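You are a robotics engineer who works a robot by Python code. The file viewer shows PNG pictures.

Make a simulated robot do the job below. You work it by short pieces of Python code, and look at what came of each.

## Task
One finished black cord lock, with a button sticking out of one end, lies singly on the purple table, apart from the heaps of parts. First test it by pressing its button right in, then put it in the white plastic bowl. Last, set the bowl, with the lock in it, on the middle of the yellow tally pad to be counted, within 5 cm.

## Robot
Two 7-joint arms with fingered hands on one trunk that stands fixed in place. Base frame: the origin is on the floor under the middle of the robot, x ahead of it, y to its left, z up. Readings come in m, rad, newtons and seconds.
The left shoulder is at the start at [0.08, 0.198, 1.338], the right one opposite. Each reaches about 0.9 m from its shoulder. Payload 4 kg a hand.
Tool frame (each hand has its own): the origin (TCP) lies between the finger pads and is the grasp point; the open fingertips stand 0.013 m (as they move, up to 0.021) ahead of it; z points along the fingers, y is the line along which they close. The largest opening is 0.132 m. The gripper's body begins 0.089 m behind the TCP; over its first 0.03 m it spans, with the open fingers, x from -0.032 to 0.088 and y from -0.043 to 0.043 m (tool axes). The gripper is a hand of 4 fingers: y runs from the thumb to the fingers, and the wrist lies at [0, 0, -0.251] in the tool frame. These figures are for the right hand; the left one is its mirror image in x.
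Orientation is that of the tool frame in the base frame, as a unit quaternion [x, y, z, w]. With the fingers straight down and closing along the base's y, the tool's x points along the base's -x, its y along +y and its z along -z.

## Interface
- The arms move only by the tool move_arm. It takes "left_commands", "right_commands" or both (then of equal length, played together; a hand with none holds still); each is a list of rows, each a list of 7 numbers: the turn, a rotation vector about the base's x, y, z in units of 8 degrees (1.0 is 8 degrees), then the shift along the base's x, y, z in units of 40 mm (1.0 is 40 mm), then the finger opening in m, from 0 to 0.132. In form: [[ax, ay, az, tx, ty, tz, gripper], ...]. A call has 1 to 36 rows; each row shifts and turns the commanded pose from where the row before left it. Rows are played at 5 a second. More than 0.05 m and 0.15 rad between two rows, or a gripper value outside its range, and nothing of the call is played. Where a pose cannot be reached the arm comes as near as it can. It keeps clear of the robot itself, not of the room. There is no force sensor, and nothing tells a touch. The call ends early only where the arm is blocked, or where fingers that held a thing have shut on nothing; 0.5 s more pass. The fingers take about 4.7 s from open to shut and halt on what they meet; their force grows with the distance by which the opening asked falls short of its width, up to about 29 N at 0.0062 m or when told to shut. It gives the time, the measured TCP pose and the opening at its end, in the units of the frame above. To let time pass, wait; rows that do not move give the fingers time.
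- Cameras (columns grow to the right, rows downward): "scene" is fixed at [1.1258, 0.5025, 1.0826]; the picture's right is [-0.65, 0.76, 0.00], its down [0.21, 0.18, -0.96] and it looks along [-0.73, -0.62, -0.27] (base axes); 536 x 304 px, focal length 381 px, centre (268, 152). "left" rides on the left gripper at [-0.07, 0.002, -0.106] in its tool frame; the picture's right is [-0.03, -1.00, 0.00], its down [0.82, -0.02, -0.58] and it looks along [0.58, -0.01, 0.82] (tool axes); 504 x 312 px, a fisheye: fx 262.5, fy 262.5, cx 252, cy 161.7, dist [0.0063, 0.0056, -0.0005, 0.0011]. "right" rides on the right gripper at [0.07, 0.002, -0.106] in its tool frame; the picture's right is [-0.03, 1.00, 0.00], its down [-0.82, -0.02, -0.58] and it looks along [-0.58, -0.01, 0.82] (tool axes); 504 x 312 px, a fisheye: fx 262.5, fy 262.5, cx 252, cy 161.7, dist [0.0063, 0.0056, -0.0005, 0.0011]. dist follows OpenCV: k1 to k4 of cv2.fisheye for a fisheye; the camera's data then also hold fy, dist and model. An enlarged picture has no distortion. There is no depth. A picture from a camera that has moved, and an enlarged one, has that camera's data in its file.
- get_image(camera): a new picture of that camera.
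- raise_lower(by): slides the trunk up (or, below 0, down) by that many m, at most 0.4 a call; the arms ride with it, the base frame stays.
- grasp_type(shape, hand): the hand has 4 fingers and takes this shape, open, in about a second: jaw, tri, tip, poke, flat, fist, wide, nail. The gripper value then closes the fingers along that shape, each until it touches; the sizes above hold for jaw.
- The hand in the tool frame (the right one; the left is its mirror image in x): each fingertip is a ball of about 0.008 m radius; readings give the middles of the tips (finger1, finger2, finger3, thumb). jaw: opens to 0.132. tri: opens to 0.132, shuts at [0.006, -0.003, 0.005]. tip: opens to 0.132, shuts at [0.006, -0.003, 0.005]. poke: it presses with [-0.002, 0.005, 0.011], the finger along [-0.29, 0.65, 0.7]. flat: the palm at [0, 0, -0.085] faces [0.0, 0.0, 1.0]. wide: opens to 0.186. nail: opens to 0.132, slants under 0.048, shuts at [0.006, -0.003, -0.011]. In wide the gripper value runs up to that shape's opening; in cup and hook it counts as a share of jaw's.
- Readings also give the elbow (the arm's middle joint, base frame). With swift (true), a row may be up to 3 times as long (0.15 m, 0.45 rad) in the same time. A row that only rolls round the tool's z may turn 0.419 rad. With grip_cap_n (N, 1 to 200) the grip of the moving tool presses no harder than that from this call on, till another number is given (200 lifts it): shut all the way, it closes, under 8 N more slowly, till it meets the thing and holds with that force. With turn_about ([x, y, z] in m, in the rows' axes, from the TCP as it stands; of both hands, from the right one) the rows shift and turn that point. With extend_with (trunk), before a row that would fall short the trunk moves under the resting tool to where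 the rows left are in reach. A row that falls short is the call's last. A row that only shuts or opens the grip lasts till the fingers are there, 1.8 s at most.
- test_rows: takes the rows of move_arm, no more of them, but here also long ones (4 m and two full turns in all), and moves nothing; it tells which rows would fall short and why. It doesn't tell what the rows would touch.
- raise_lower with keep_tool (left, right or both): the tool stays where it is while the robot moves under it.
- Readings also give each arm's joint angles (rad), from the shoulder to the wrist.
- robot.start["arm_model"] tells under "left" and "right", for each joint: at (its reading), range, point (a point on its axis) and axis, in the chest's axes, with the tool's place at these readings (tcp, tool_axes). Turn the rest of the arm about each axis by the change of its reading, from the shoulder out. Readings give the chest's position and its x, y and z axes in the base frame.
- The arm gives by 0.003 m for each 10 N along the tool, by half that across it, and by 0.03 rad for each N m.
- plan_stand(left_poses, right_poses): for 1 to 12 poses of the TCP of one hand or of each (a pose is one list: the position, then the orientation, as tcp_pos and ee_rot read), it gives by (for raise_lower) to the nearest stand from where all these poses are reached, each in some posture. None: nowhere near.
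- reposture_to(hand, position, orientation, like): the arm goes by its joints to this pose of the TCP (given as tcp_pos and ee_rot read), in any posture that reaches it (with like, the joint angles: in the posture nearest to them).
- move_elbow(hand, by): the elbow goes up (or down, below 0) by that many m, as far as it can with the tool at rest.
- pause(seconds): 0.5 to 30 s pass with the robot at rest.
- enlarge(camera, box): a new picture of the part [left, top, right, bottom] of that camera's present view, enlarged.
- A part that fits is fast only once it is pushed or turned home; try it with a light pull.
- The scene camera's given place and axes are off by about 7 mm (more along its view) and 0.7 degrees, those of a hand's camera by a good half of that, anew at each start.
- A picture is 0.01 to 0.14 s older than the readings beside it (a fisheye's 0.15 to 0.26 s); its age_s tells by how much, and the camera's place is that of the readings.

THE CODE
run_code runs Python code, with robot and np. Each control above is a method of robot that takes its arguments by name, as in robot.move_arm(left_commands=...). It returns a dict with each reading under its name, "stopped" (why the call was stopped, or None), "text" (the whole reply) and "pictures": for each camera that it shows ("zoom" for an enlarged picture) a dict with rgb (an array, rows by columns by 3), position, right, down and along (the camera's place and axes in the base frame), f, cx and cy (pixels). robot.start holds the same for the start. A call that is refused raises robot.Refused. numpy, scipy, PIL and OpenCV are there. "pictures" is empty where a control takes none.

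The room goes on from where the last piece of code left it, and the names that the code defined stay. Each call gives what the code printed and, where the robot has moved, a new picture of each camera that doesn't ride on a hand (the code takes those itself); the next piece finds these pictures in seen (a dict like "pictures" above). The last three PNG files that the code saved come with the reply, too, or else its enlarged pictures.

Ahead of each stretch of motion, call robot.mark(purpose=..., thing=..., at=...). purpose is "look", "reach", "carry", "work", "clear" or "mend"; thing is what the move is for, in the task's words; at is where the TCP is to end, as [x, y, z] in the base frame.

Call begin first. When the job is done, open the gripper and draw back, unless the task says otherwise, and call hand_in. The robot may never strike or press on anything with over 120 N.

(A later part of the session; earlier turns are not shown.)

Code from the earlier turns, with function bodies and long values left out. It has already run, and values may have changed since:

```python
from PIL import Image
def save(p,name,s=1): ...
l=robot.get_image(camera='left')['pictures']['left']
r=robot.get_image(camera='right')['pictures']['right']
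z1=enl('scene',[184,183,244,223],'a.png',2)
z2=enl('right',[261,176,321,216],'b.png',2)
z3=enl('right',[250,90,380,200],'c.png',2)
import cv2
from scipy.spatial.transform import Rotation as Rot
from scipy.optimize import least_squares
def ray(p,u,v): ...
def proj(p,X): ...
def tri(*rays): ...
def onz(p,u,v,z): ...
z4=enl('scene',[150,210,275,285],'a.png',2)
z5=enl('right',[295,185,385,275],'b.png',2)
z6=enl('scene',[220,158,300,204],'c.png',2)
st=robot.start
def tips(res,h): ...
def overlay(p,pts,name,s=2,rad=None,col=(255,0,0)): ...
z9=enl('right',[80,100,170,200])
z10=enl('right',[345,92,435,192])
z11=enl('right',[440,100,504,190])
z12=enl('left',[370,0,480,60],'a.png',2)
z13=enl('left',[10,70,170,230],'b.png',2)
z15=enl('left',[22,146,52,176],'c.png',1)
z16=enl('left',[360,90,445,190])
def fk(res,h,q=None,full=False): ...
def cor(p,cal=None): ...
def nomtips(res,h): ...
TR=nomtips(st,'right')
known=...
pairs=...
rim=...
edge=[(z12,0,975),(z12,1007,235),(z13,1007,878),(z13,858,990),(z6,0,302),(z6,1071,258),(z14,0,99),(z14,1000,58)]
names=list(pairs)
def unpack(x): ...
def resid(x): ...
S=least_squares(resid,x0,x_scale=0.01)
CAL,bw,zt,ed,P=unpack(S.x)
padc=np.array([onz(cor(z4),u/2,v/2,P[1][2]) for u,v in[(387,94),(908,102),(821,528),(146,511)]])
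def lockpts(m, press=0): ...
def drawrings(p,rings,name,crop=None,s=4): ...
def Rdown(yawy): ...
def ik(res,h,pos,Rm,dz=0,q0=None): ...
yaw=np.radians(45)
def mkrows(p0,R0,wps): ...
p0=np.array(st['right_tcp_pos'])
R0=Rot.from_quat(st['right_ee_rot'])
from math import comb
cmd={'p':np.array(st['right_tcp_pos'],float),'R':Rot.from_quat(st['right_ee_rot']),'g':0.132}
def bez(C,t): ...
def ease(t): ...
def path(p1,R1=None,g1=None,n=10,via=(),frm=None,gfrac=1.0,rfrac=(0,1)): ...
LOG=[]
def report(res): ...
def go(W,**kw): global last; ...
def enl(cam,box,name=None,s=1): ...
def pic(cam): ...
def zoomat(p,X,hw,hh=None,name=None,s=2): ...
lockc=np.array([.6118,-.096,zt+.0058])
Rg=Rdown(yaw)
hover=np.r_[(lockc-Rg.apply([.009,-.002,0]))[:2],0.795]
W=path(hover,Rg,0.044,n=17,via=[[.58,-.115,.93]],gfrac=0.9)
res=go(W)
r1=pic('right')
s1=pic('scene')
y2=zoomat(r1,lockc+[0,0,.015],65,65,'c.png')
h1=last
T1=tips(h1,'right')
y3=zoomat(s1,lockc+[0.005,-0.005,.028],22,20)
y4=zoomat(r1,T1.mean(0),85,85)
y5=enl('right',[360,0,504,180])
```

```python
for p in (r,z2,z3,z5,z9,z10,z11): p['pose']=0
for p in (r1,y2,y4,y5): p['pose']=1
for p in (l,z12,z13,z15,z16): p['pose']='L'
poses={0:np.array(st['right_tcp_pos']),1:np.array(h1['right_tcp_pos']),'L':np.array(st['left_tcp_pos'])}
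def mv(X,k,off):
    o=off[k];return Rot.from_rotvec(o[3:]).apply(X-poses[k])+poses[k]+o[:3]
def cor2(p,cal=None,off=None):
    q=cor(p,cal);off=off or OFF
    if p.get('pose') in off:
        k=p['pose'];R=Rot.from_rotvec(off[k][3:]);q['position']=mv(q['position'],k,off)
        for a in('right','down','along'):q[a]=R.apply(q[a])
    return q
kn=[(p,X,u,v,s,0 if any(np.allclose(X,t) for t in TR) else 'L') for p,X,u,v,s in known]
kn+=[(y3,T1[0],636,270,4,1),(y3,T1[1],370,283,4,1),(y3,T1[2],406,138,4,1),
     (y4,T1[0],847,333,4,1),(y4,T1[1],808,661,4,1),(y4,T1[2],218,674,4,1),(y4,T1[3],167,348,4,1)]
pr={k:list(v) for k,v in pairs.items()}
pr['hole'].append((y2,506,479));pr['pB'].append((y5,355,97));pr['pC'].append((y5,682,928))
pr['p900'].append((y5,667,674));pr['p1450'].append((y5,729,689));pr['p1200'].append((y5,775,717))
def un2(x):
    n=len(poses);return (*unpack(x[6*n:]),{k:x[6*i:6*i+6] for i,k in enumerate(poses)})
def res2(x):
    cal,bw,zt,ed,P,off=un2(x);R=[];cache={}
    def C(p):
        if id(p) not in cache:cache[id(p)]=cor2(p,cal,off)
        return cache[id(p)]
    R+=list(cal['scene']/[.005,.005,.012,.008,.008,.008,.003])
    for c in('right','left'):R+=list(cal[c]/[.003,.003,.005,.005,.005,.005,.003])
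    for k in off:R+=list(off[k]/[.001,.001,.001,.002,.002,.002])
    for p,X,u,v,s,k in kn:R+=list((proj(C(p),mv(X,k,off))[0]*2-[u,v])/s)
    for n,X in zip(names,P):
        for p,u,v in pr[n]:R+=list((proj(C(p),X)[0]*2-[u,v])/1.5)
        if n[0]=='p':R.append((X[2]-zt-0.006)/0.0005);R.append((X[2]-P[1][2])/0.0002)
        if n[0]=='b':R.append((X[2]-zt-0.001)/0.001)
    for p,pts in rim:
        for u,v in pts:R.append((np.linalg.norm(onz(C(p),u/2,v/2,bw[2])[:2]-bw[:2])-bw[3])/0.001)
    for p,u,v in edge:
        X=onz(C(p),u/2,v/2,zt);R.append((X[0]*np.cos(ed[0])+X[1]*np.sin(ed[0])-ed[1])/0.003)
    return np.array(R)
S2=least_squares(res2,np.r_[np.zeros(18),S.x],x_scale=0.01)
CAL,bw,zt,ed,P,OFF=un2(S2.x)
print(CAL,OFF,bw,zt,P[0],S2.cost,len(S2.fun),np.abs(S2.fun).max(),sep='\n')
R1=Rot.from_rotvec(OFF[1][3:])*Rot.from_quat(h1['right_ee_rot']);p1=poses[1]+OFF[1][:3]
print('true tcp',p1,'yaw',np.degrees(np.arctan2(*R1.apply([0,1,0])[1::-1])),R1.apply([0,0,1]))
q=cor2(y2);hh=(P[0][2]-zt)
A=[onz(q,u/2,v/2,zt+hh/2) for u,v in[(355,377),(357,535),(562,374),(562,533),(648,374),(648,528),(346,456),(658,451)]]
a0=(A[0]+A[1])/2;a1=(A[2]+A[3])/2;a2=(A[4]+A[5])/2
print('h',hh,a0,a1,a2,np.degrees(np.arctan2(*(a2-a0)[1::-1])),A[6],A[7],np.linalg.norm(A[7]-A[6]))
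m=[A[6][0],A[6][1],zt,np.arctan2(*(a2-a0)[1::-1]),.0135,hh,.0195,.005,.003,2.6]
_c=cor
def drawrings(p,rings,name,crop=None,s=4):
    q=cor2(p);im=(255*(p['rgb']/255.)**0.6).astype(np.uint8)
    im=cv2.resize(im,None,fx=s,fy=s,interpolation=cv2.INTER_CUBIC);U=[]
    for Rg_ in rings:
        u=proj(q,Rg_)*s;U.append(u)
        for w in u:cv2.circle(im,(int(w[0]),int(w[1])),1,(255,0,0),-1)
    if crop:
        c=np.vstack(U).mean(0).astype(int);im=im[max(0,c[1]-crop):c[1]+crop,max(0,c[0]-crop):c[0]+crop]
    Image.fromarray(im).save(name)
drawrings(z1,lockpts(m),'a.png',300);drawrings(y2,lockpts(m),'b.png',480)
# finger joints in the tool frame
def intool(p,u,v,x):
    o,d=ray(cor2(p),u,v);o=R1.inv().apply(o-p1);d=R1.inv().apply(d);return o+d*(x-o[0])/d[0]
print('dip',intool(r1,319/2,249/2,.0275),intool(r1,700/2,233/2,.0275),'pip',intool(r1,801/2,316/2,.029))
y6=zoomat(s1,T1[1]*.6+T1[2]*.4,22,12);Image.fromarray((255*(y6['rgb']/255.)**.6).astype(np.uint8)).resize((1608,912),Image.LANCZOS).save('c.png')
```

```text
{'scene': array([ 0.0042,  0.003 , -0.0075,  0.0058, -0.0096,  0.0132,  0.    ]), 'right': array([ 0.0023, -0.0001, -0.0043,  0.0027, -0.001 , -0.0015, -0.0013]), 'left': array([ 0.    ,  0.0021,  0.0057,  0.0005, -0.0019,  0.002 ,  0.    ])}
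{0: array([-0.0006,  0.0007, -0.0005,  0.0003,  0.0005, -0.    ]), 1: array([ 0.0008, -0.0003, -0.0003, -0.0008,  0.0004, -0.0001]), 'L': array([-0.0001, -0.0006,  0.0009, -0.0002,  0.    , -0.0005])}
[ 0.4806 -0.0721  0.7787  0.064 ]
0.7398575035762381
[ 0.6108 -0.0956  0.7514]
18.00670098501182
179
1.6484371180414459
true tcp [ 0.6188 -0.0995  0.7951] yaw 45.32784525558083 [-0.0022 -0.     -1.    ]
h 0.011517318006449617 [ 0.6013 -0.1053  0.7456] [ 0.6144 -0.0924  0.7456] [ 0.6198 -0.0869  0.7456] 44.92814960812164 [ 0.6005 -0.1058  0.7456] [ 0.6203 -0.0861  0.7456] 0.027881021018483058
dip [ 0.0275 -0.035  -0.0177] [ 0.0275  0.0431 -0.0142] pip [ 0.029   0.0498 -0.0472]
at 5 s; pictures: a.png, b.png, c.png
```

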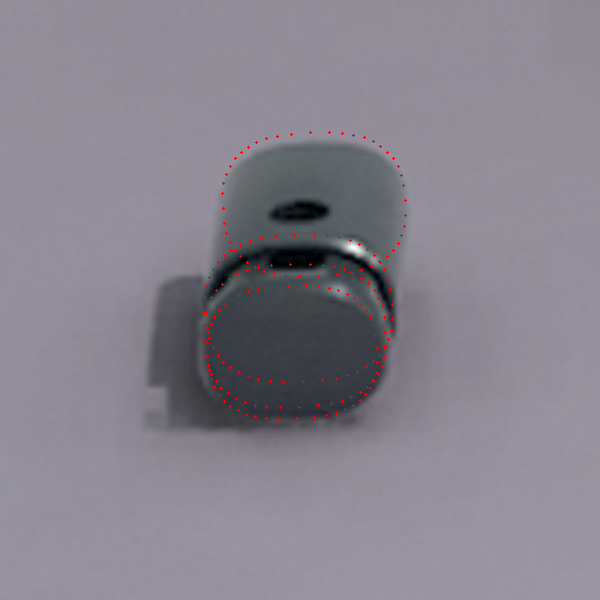

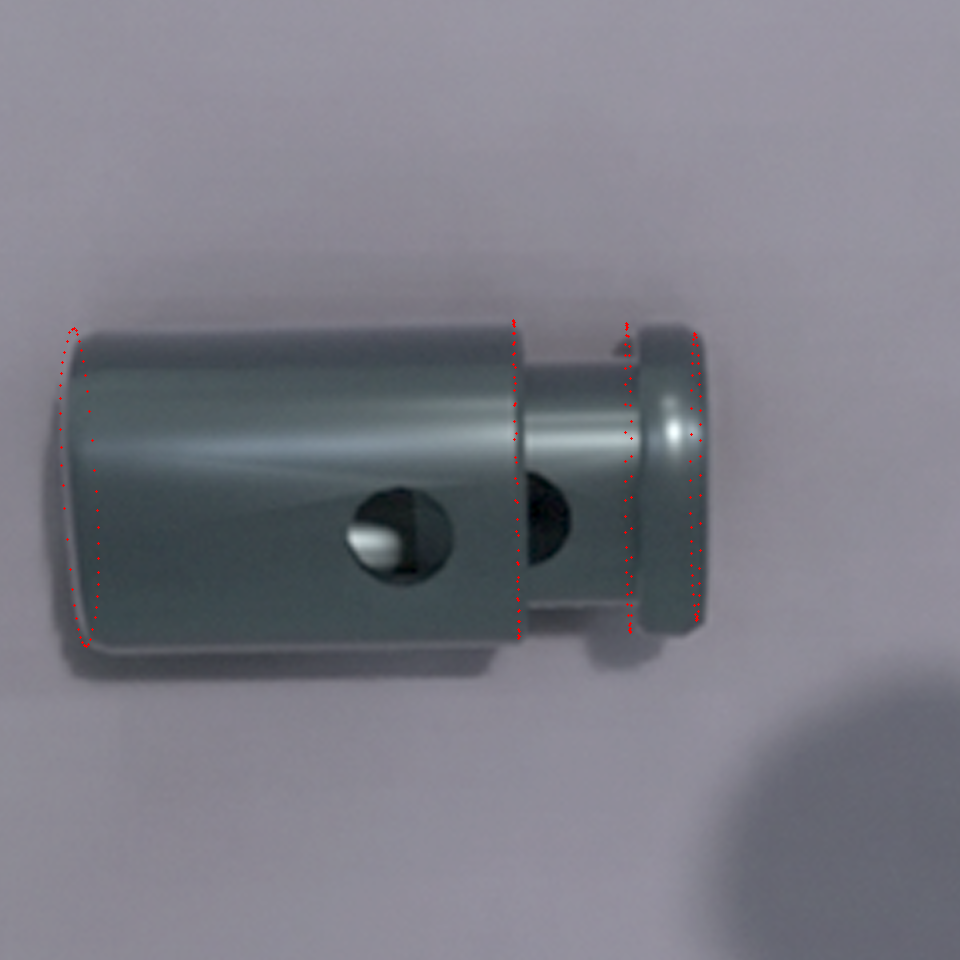

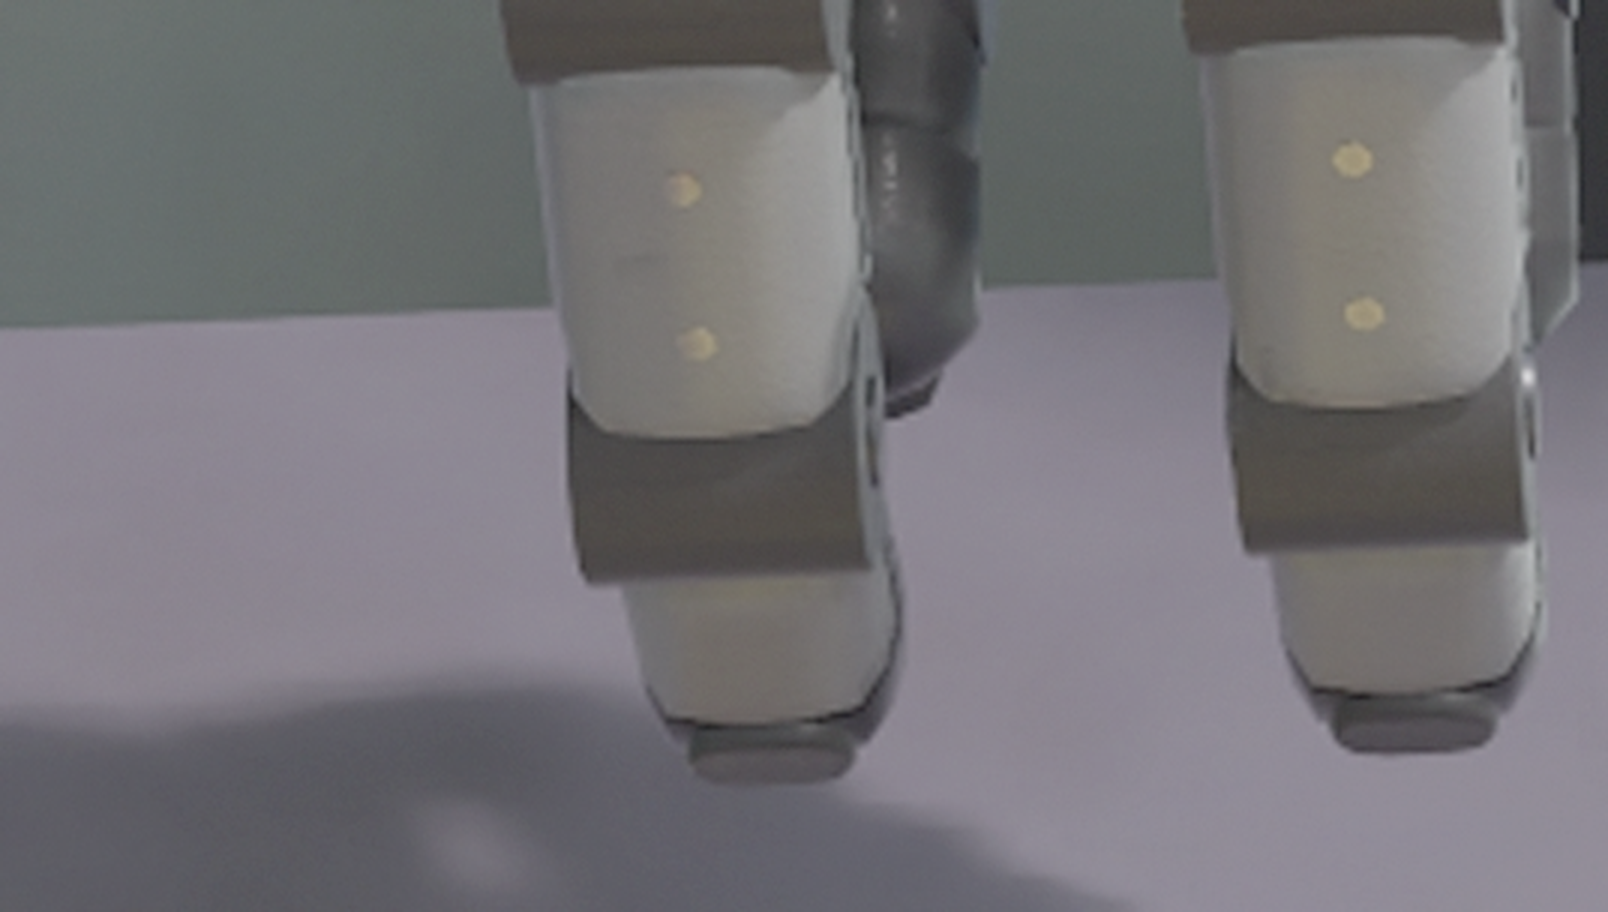

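```python
lockc=np.array([.6106,-.0958,.7455]);zt=.7397
tgt=np.r_[(lockc-Rg.apply([.018,0,0]))[:2],zt+.009+.005]
pc=cmd['p']+tgt-p1
robot.mark(purpose='reach',thing='black cord lock',at=[float(v) for v in tgt])
h2=go(path(pc,None,0.037,n=7,via=[pc+[0,0,.025]]))
T2=tips(h2,'right');print(T2,fk(h2,'right')[0])
r2=pic('right');s2=pic('scene')
def gam(p,name,s=2,g=.6):Image.fromarray((255*(p['rgb']/255.)**g).astype(np.uint8)).resize((p['rgb'].shape[1]*s,p['rgb'].shape[0]*s),Image.LANCZOS).save(name)
w1=zoomat(s2,lockc+[.01,-.01,.004],30,18);gam(w1,'a.png',3)
w2=zoomat(r2,lockc,65,65);gam(w2,'b.png')
l2=pic('left');print(proj(cor(l2),lockc))
```

```text
t 7.3 stopped None tcp [0.6228, -0.1095, 0.754] cmd [ 0.6241 -0.11    0.7536] rot err deg [0.0439 0.1059 0.3332] width 0.0381 chest [0.0039, -0.0001, 1.3366]
tips tool [[0.019, 0.0261, 0.0044], [-0.0183, 0.0256, 0.0048], [-0.0179, -0.0257, 0.0046], [0.0186, -0.0257, 0.0051]] 
q [-0.161, 0.775, 0.099, 0.379, 2.714, 1.485, 2.08]
[[ 0.6276 -0.0776  0.7496]
 [ 0.6538 -0.1042  0.7491]
 [ 0.6175 -0.1404  0.7494]
 [ 0.5915 -0.1147  0.749 ]] [ 0.6234 -0.1091  0.7548]
[[ 433.3963 -100.5945]]
at 7 s; pictures: scene, a.png, b.png
```

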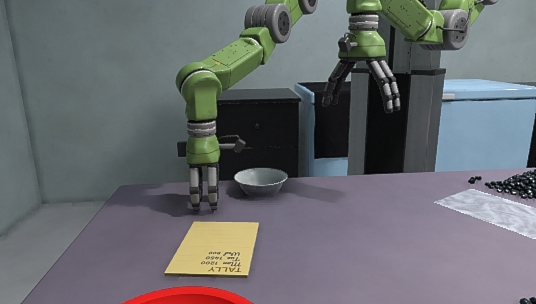

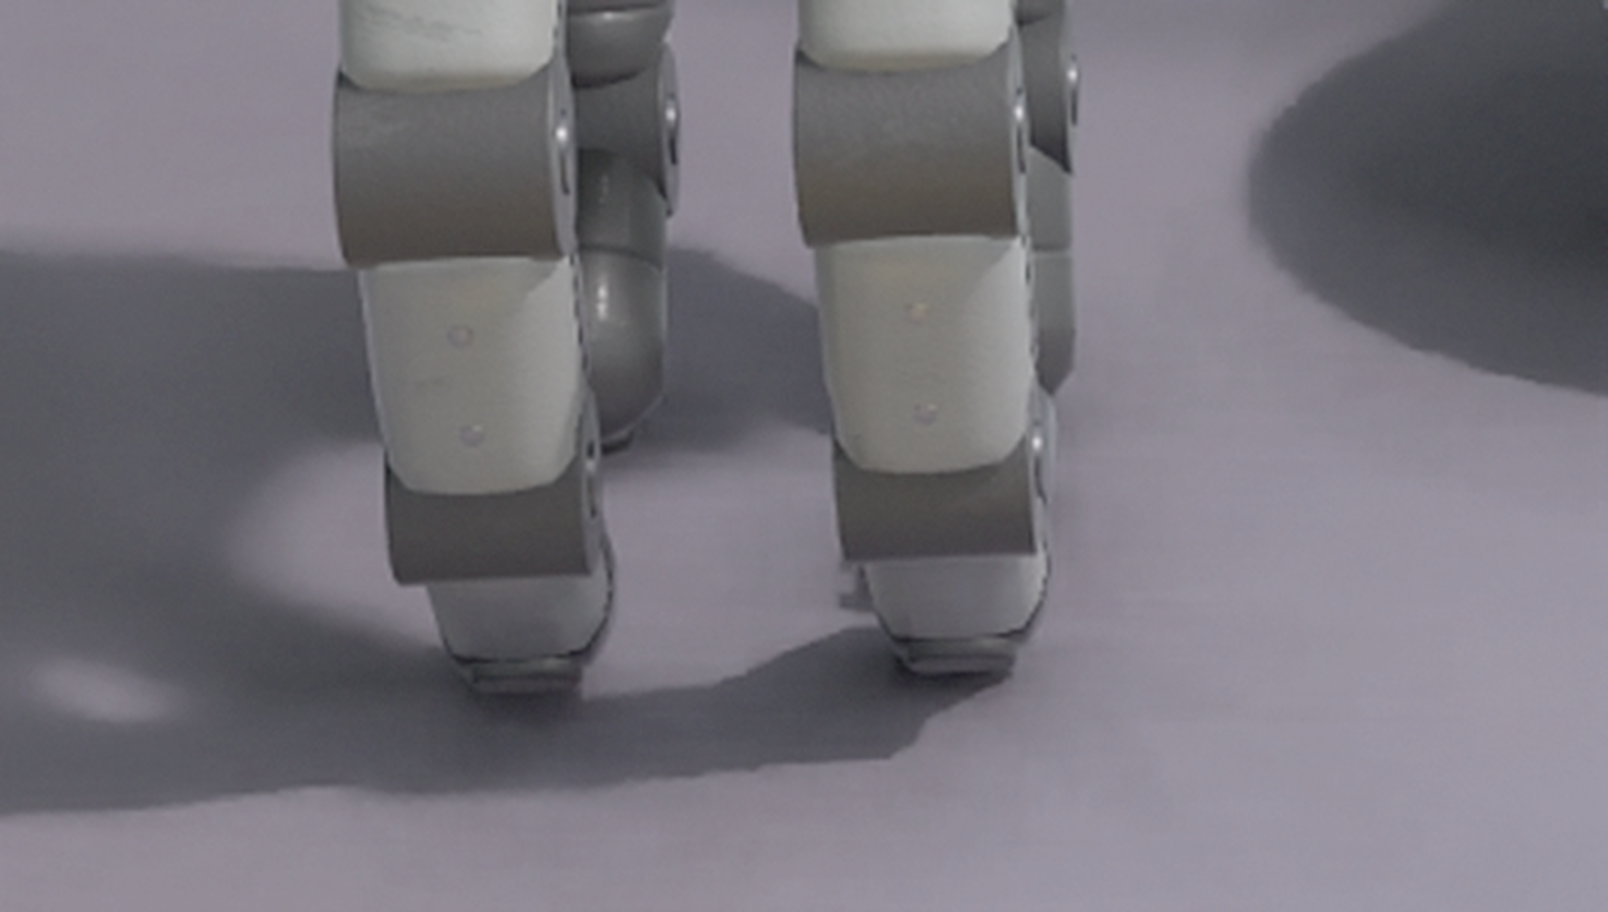

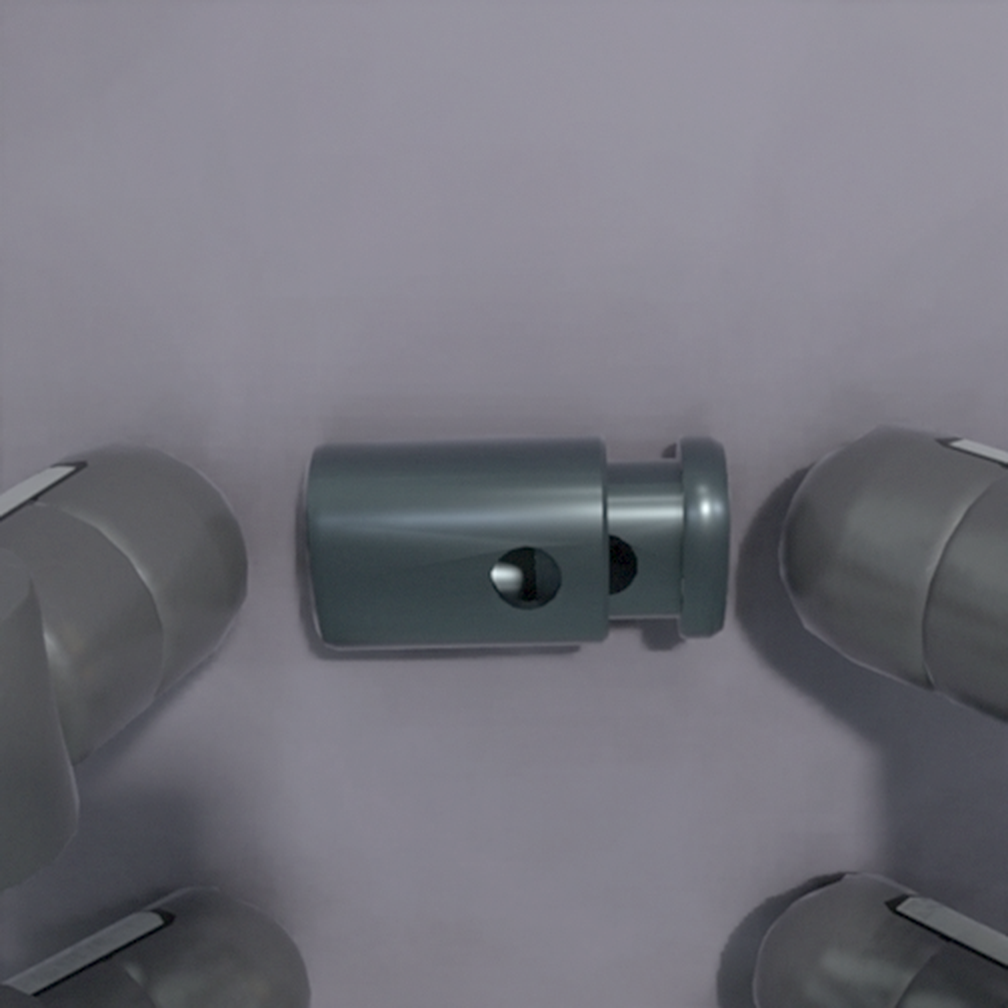

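```python
robot.mark(purpose='work',thing='button of the black cord lock',at=[float(v) for v in tgt])
pc=cmd['p']+[0,0,-.0003]
h3=go([(pc,cmd['R'],g) for g in (.033,.029,.025,.021,.018,.015,.015)],grip_cap_n=14)
r3=pic('right');s3=pic('scene')
w3=zoomat(s3,lockc+[.01,-.01,.004],30,18);gam(w3,'a.png',2)
w4=zoomat(r3,lockc,65,65);gam(w4,'b.png');save(r3,'c.png',2)
```

```text
t 9.4 stopped None tcp [0.6238, -0.1097, 0.7527] cmd [ 0.6241 -0.11    0.7533] rot err deg [0.0439 0.1059 0.3332] width 0.0203 chest [0.004, -0.0002, 1.3366]
tips tool [[0.0177, 0.0157, 0.0039], [-0.0181, 0.0062, 0.0007], [-0.0179, -0.0049, 0.0015], [0.0182, -0.0167, 0.0041]] 
q [-0.161, 0.78, 0.091, 0.377, 2.716, 1.48, 2.084]
at 9 s; pictures: scene, a.png, b.png, c.png
```

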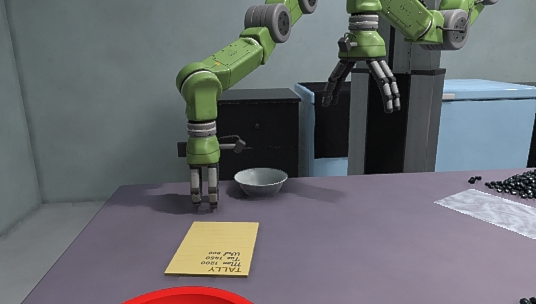

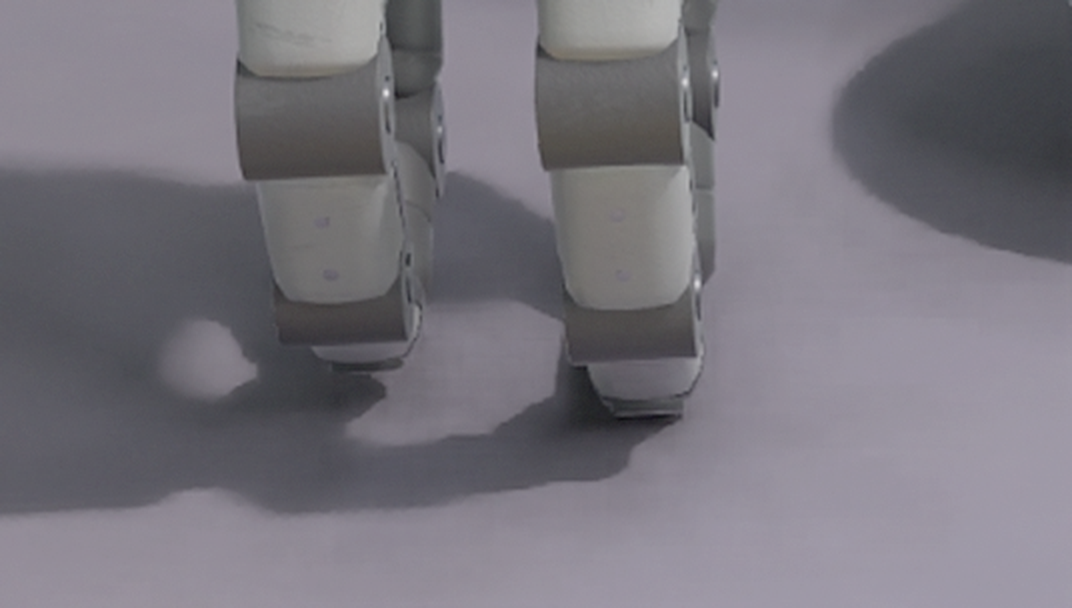

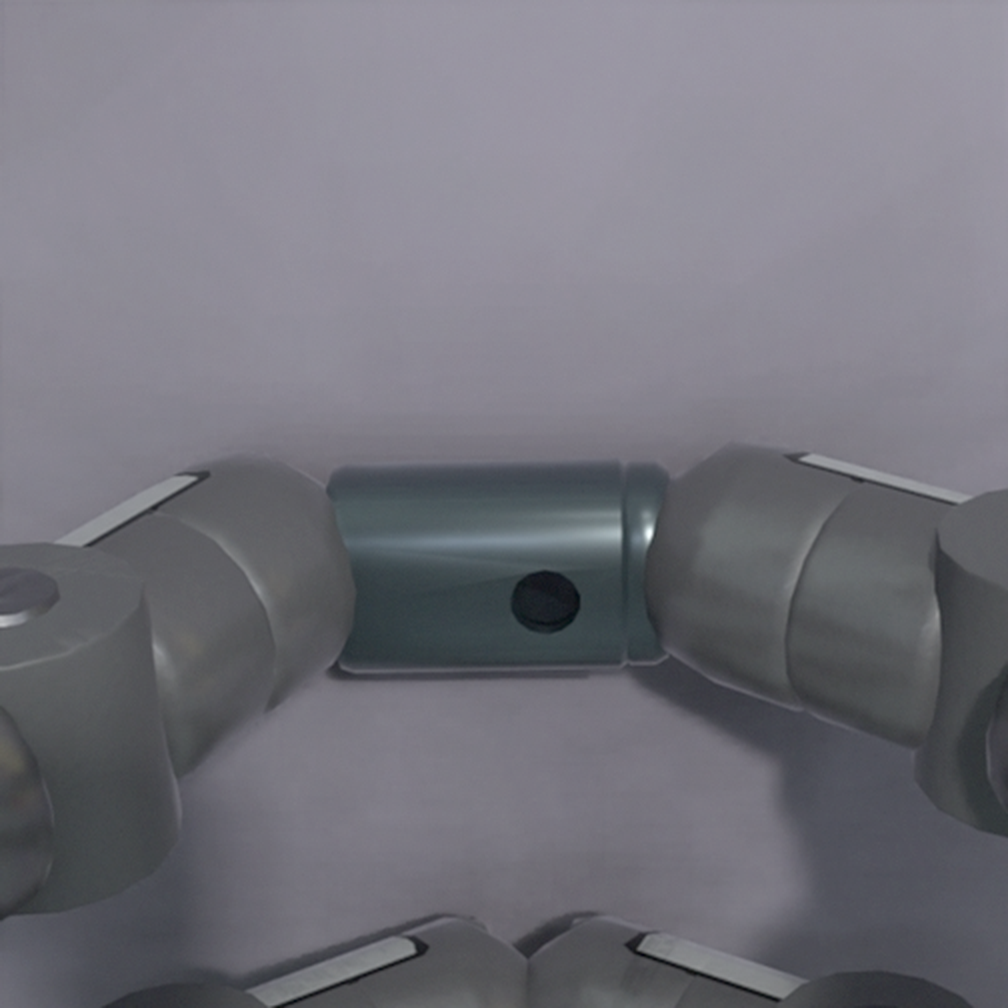

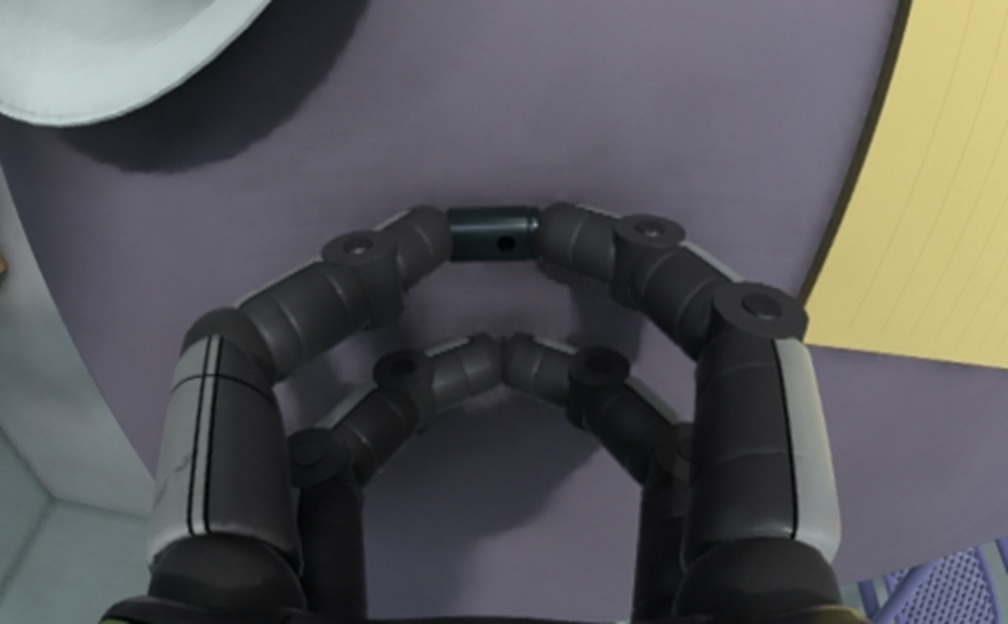

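```python
w5=zoomat(r3,lockc+[.003,.002,.002],32,32);gam(w5,'a.png')
q6=cor2(z6)
# silhouette -> radius/height (closest approach of each ray to the bowl's axis)
for u,v in[(198,260),(212,300),(240,322),(262,334),(285,390),(320,437),(357,475),(898,245),(885,285),(838,322),(817,380),(787,422),(755,458)]:
    o,d=ray(q6,u/2,v/2);t=((bw[:2]-o[:2])@d[:2])/(d[:2]@d[:2]);X=o+t*d;print((u,v),round(np.linalg.norm(X[:2]-bw[:2]),4),round(X[2]-zt,4))
fl=[(z3,[(460,280),(607,420),(425,585),(262,440),(310,330),(560,530),(300,540),(570,325)]),(z12,[(562,135),(275,494),(163,350),(480,365),(260,105)])]
f=least_squares(lambda x:[np.linalg.norm(onz(cor2(p),u/2,v/2,x[2])[:2]-x[:2])-x[3] for p,pts in fl for u,v in pts],[.48,-.07,.745,.04]);print('floor',f.x,np.abs(f.fun).max())
def circ(c,rad,z,n=120):
    t=np.linspace(0,2*np.pi,n);return np.stack([c[0]+rad*np.cos(t),c[1]+rad*np.sin(t),0*t+z],1)
prof=[(.064,.0385),(.054,.0315),(.0505,.021),(.040,.004),(.036,0)]
drawrings(z6,[circ(bw,a,zt+b,240) for a,b in prof],'b.png',s=3)
drawrings(z3,[circ(bw,a-.0015,zt+b+.001,240) for a,b in prof],'c.png',s=2)
def intool2(p,res,u,v,x):
    R=Rot.from_quat(res['right_ee_rot']);o,d=ray(cor(p),u,v);o=R.inv().apply(o-res['right_tcp_pos']);d=R.inv().apply(d);return o+d*(x-o[0])/d[0]
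for n,u,v,x in[('thumb dip',355,244,.028),('f1 dip',651,229,.028),('f1 pip',763,307,.0295),('f3 dip',396,367,-.008),('f2 dip',605,362,-.008),('f3 pip',310,457,-.0065)]:print(n,intool2(r3,h3,u/2,v/2,x))
```

```text
(198, 260) 0.0636 0.0386
(212, 300) 0.0614 0.0307
(240, 322) 0.0565 0.0261
(262, 334) 0.0526 0.0235
(285, 390) 0.0487 0.0123
(320, 437) 0.0426 0.0027
(357, 475) 0.0361 -0.0052
(898, 245) 0.0641 0.0384
(885, 285) 0.0617 0.0307
(838, 322) 0.0531 0.0233
(817, 380) 0.0492 0.0119
(787, 422) 0.0436 0.0035
(755, 458) 0.0376 -0.0036
floor [ 0.4809 -0.0721  0.7425  0.0387] 0.0016672474645733418
thumb dip [ 0.028  -0.027  -0.0181]
f1 dip [ 0.028   0.033  -0.0142]
f1 pip [ 0.0295  0.0442 -0.0459]
f3 dip [-0.008  -0.0245 -0.0131]
f2 dip [-0.008   0.0265 -0.0127]
f3 pip [-0.0065 -0.0378 -0.0439]
at 9 s; pictures: a.png, b.png, c.png
```

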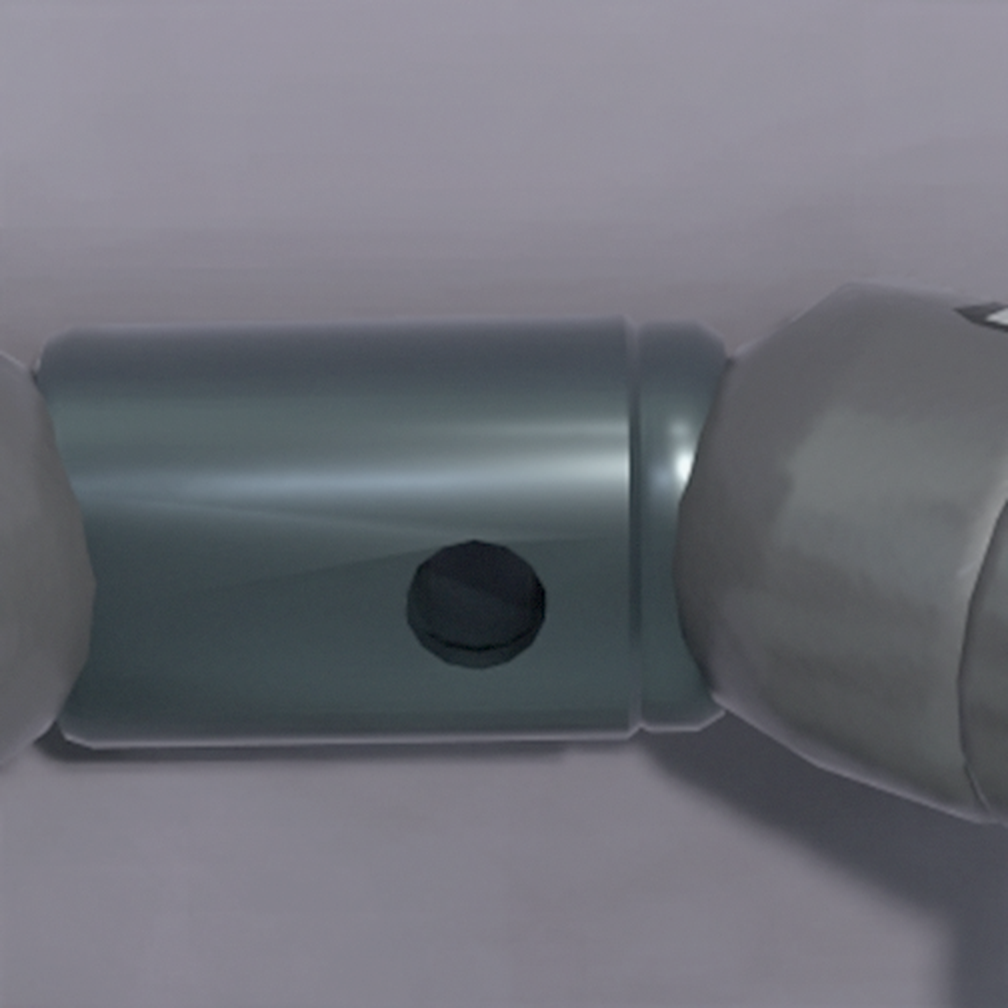

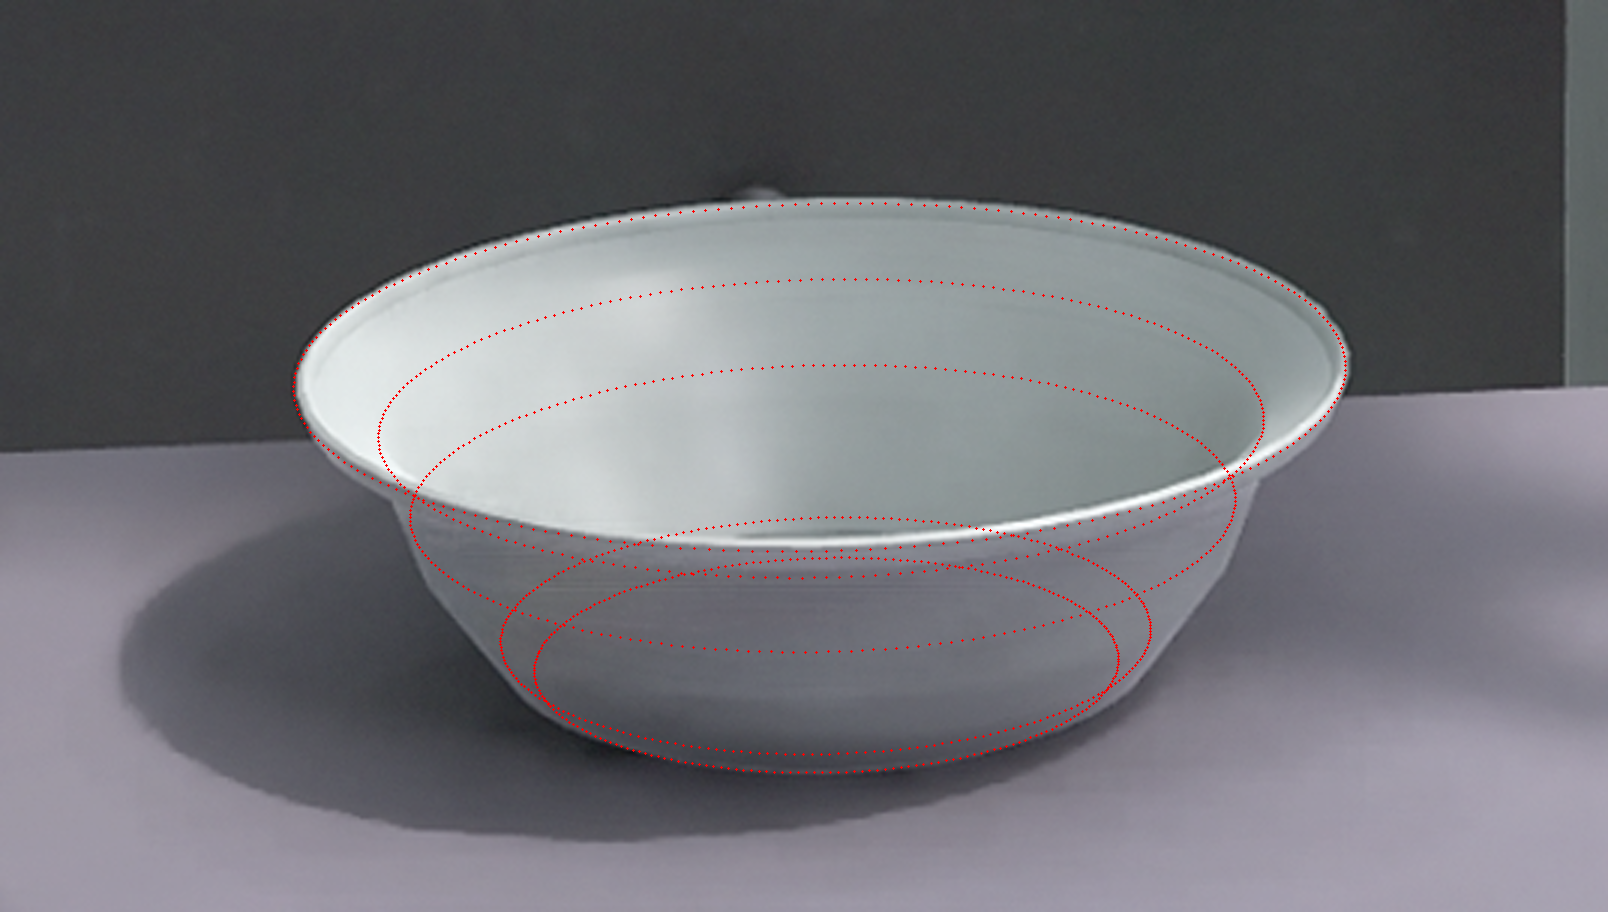

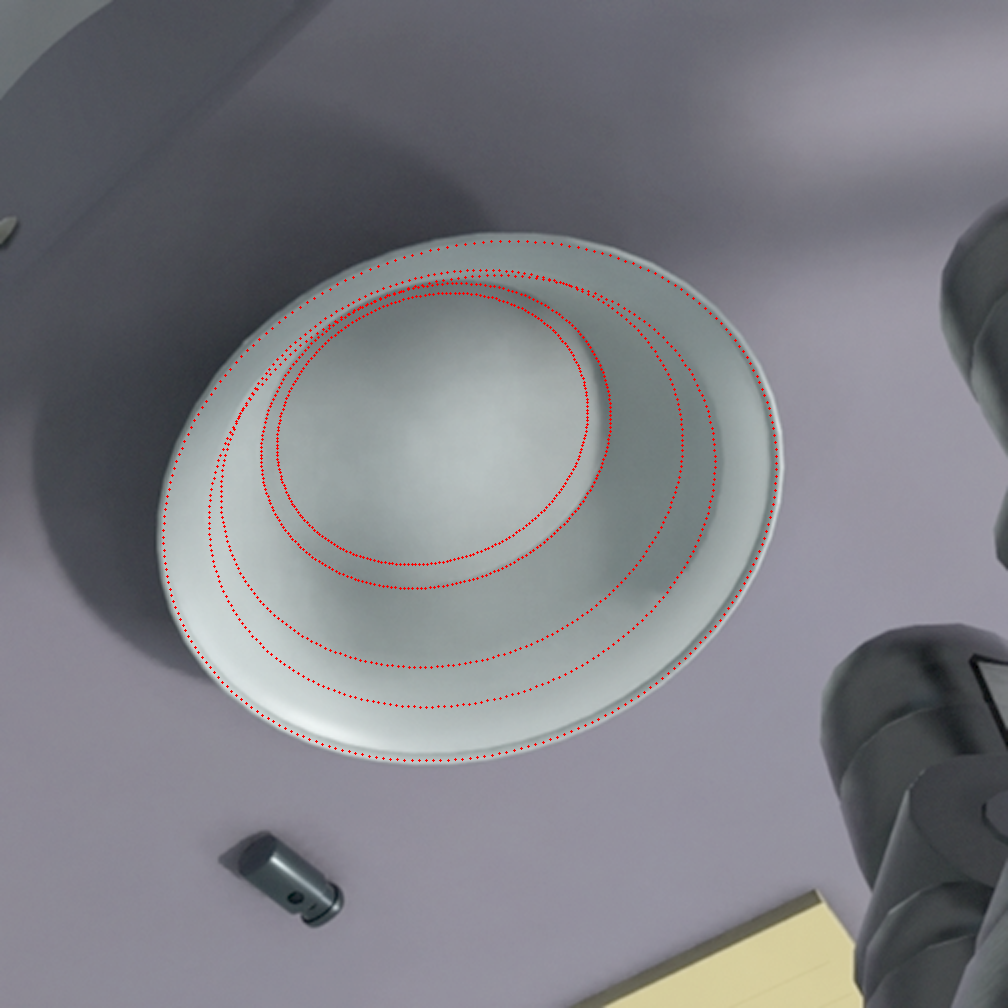

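```python
padc=np.array([onz(cor2(z4),u/2,v/2,P[1][2]) for u,v in[(387,94),(908,102),(821,528),(146,511)]]);padm=padc.mean(0);print(padm)
def rimpose(c,zb,hd,tl):
    d=np.array([np.cos(np.radians(hd)),np.sin(np.radians(hd)),0])
    Rb=Rot.from_rotvec(np.cross([0,0,-1],d)*np.radians(tl))*Rdown(np.radians(hd))
    return np.r_[c[:2],zb+.025]-.049*d-Rb.apply([0,0,.003]),Rb
print('bowl',ik(h3,'right',np.r_[bw[:2],.759],Rg))
for hd in (20,30,45):
    for tl in(20,25):
        a=ik(h3,'right',*rimpose(bw,zt,hd,tl));b=ik(h3,'right',*rimpose(padm,zt+.006,hd,tl));print(hd,tl,a[0],b[0],round(b[1],2))
        W=[(cmd['p']+[0,0,.06],Rg,.015),(np.r_[bw[:2],.81],Rg,.015),(np.r_[bw[:2],.759],Rg,.03),(np.r_[bw[:2],.81],Rg,.03),(*rimpose(bw,zt,hd,tl),.03),(*rimpose(bw,zt+.04,hd,tl),.0),(*rimpose(padm,zt+.04,hd,tl),.0),(*rimpose(padm,zt+.003,hd,tl),.0)]
        print(robot.test_rows(right_commands=mkrows(cmd['p'],cmd['R'],W))['text'].split('right fingertips')[0])
```

```text
[0.7321 0.0471 0.7458]
bowl (array([-0.3057, -0.0113,  0.5227,  1.0826,  2.5099,  1.9422,  2.0303]), np.float64(9.238319156008663e-05), np.float64(9.145647888906649e-06))
20 20 [-0.2849 -0.3485  0.3241  1.6935  2.6995  1.5729  2.611 ] [-0.3638  0.9886 -0.2116  0.4416  2.8623  1.0135  2.8899] 0.48
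right hand would fall short: row 8 (row 8: joint 5 at its end (1 is at the shoulder); short by 0.006 m and 0.0 rad; the last pose is in reach with the trunk moved by -0.15 m; with extend_with the robot looks for a place from which the rows are in reach)

20 25 [-0.2798 -0.3901  0.2854  1.7443  2.765   1.4247  2.6598] [-0.3637  0.7083  0.0501  0.564   2.856   1.0345  2.8829] 0.0
every row is in reach

30 20 [-0.2029 -0.3438  0.342   1.6693  2.78    1.593   2.3402] [-0.3401  0.903  -0.2117  0.6271  2.8623  1.1356  2.6435] 7.64
right hand would fall short: row 7, 8 (row 7: joint 5 at its end (1 is at the shoulder); short by 0.004 m and 0.0 rad; the last pose is in reach with the trunk moved by -0.15 m; with extend_with the robot looks for a place from which the rows are in reach)

30 25 [-0.1786 -0.2799  0.1046  1.8377  2.8623  1.4851  2.3486] [-0.3426  0.7973 -0.2116  0.8006  2.8623  1.1255  2.6562] 7.05
right hand would fall short: row 7, 8 (row 7: joint 5 at its end (1 is at the shoulder); short by 0.023 m and 0.0 rad; another posture of the arm reaches the last pose; with extend_with the robot looks for a place from which the rows are in reach)

45 20 [-0.0973 -0.308   0.3753  1.5973  2.8597  1.6695  1.9395] [-0.3129  0.8857 -0.2117  0.694   2.8623  1.2303  2.3245] 19.73
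right hand would fall short: row 7, 8 (row 7: joint 3, 5 at its end (1 is at the shoulder); short by 0.06 m and 0.017 rad; the last pose is in reach with the trunk moved by -0.15 m; with extend_with the robot looks for a place from which the rows are in reach)

45 25 [-0.0958 -0.0392 -0.2117  1.965   2.8623  1.6803  1.9441] [-0.3163  0.8063 -0.2117  0.8278  2.8623  1.2243  2.342 ] 19.96
right hand would fall short: row 5, 6, 7, 8 (row 5: joint 5 at its end (1 is at the shoulder); short by 0.011 m and 0.07 rad; the last pose is in reach with the trunk moved by -0.15 m; with extend_with the robot looks for a place from which the rows are in reach)
at 9 s; pictures: scene
```

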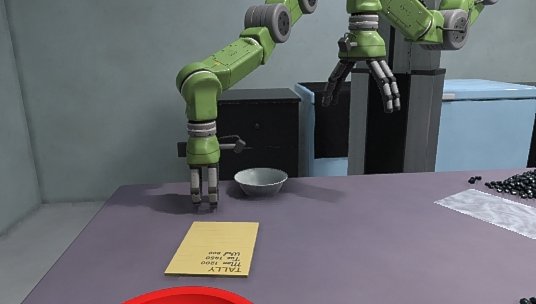

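```python
Rb0=Rdown(np.radians(20))
bias=np.array([.0007,-.0009,0])   # commanded minus true, from the fit
over=np.r_[bw[:2],.81]+bias-Rb0.apply([0,.001,0])
robot.mark(purpose='carry',thing='black cord lock into the white plastic bowl',at=[float(bw[0]),float(bw[1]),0.759])
W=path(over,Rb0,None,n=14,via=[cmd['p']+[0,0,.06],cmd['p']+[-.005,0,.085],over+[.04,0,.012]],rfrac=(.2,1))
print(np.array([w[0] for w in W]))
h4=go(W)
r4=pic('right');s4=pic('scene');save(r4,'a.png',2)
v1=zoomat(s4,np.r_[bw[:2],.785],45,30);gam(v1,'b.png')
v2=zoomat(r4,np.r_[bw[:2],.775],125,125);drawrings(v2,[circ(bw,.064,bw[2],240),circ(bw,.0387,.7425,240)],'c.png',s=2)
```

```text
[[ 0.6241 -0.11    0.7558]
 [ 0.6241 -0.11    0.7632]
 [ 0.6235 -0.1099  0.775 ]
 [ 0.6211 -0.1092  0.7905]
 [ 0.613  -0.1067  0.8071]
 [ 0.5964 -0.1014  0.8183]
 [ 0.5758 -0.0949  0.8226]
 [ 0.5546 -0.0886  0.8228]
 [ 0.5344 -0.0831  0.8211]
 [ 0.5163 -0.0786  0.8183]
 [ 0.5012 -0.0756  0.8153]
 [ 0.4898 -0.0739  0.8126]
 [ 0.4828 -0.0734  0.8107]
 [ 0.4804 -0.0733  0.81  ]]
t 12.6 stopped None tcp [0.4791, -0.0718, 0.8103] cmd [ 0.4804 -0.0733  0.81  ] rot err deg [0.169  0.441  0.1098] width 0.0201 chest [0.0014, -0.0005, 1.3375]
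tips tool [[0.0177, 0.0157, 0.0039], [-0.0181, 0.0062, 0.0007], [-0.0179, -0.0049, 0.0015], [0.0182, -0.0167, 0.0041]] 
q [-0.302, -0.061, 0.63, 1.166, 2.391, 2.161, 2.34]
at 13 s; pictures: scene, a.png, b.png, c.png
```

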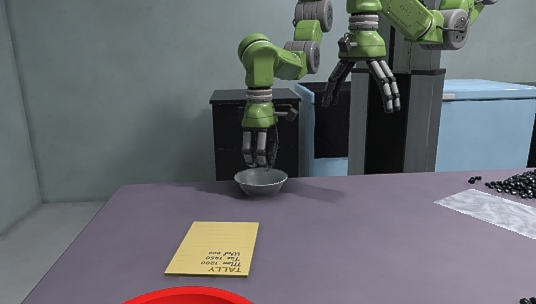

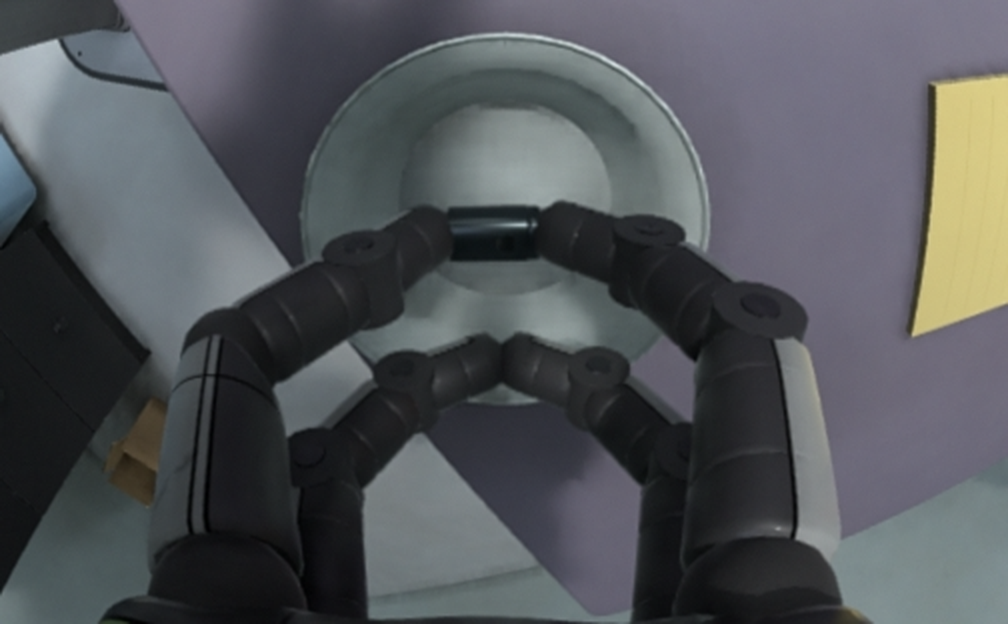

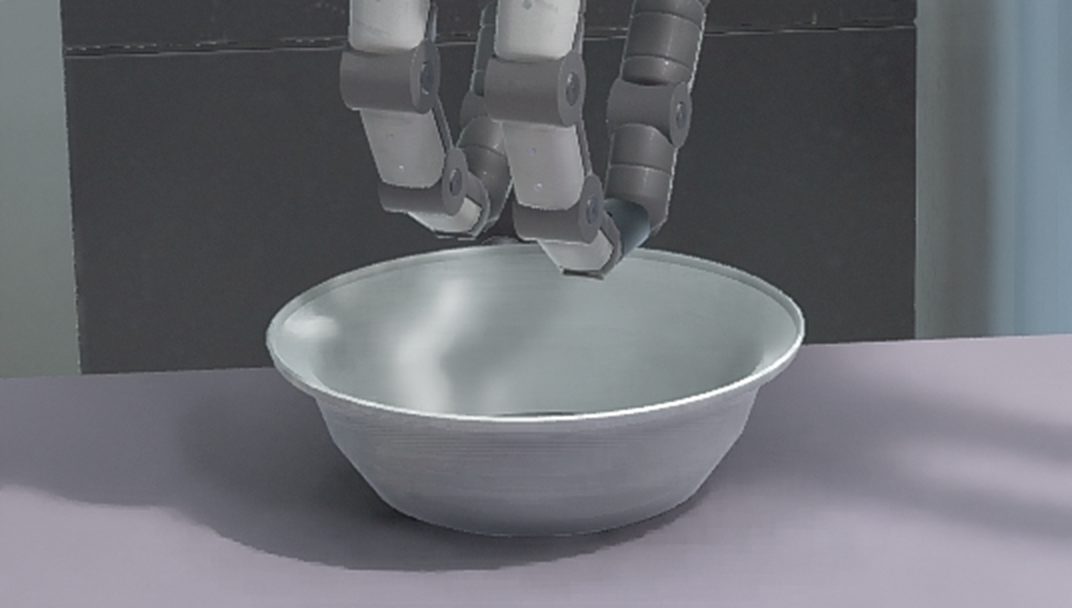

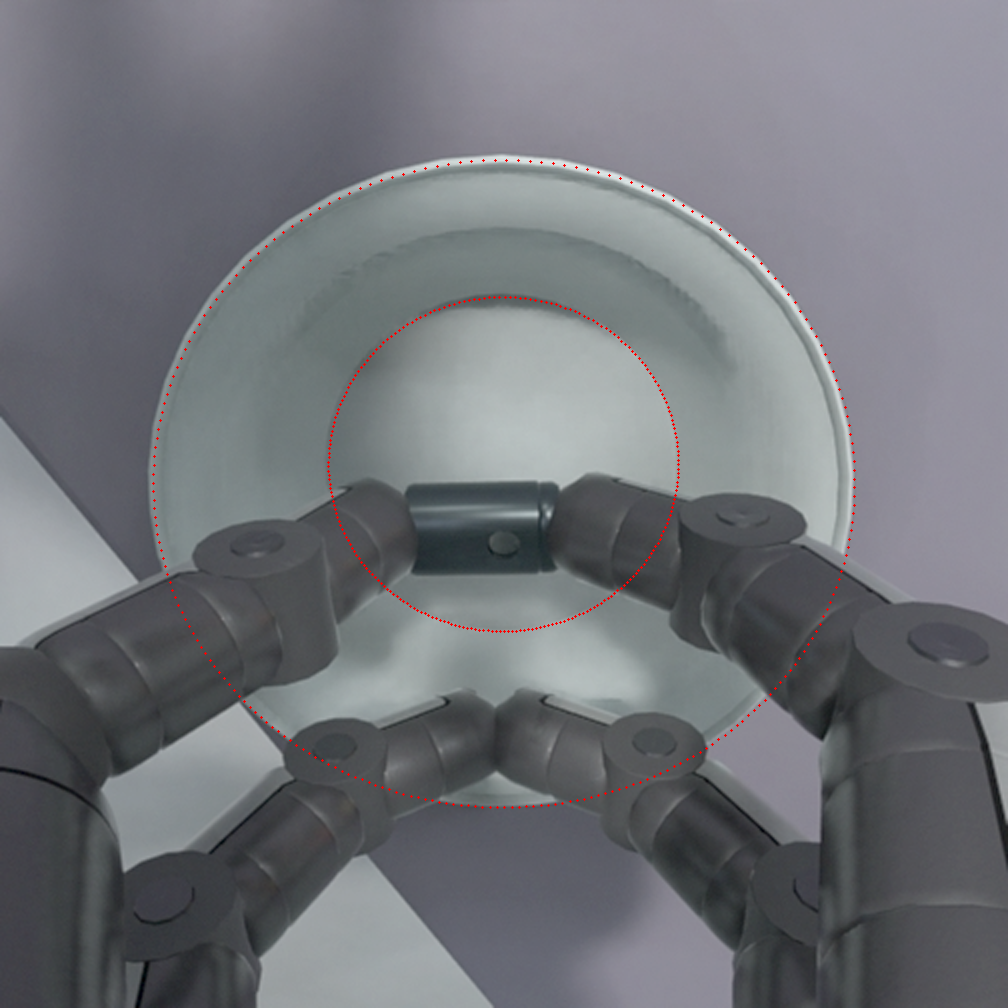

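```python
robot.mark(purpose='carry',thing='black cord lock into the white plastic bowl',at=[float(bw[0]),float(bw[1]),0.759])
h5=robot.raise_lower(by=-0.051);cmd['p']=cmd['p']+[0,0,-.051];report(h5);print(h5['left_tcp_pos'])
r5=pic('right');s5=pic('scene');save(r5,'a.png',2)
v3=zoomat(s5,np.r_[bw[:2],.775],45,30);gam(v3,'b.png')
l5=pic('left');print(proj(cor(l5),np.r_[bw[:2],.775]));v4=enl('left',[390,0,504,100]);gam(v4,'c.png')
```

```text
t 13.8 stopped None tcp [0.4794, -0.0734, 0.7583] cmd [ 0.4804 -0.0733  0.759 ] rot err deg [0.0376 0.2535 0.2038] width 0.0201 chest [0.0017, 0.0001, 1.2875]
tips tool [[0.0177, 0.0157, 0.0039], [-0.0181, 0.0062, 0.0007], [-0.0179, -0.0049, 0.0015], [0.0182, -0.0167, 0.0041]] 
q [-0.302, -0.058, 0.627, 1.166, 2.393, 2.161, 2.34]
[0.3687, 0.1206, 0.9089]
[[451.6624 -13.104 ]]
at 14 s; pictures: scene, a.png, b.png, c.png
```

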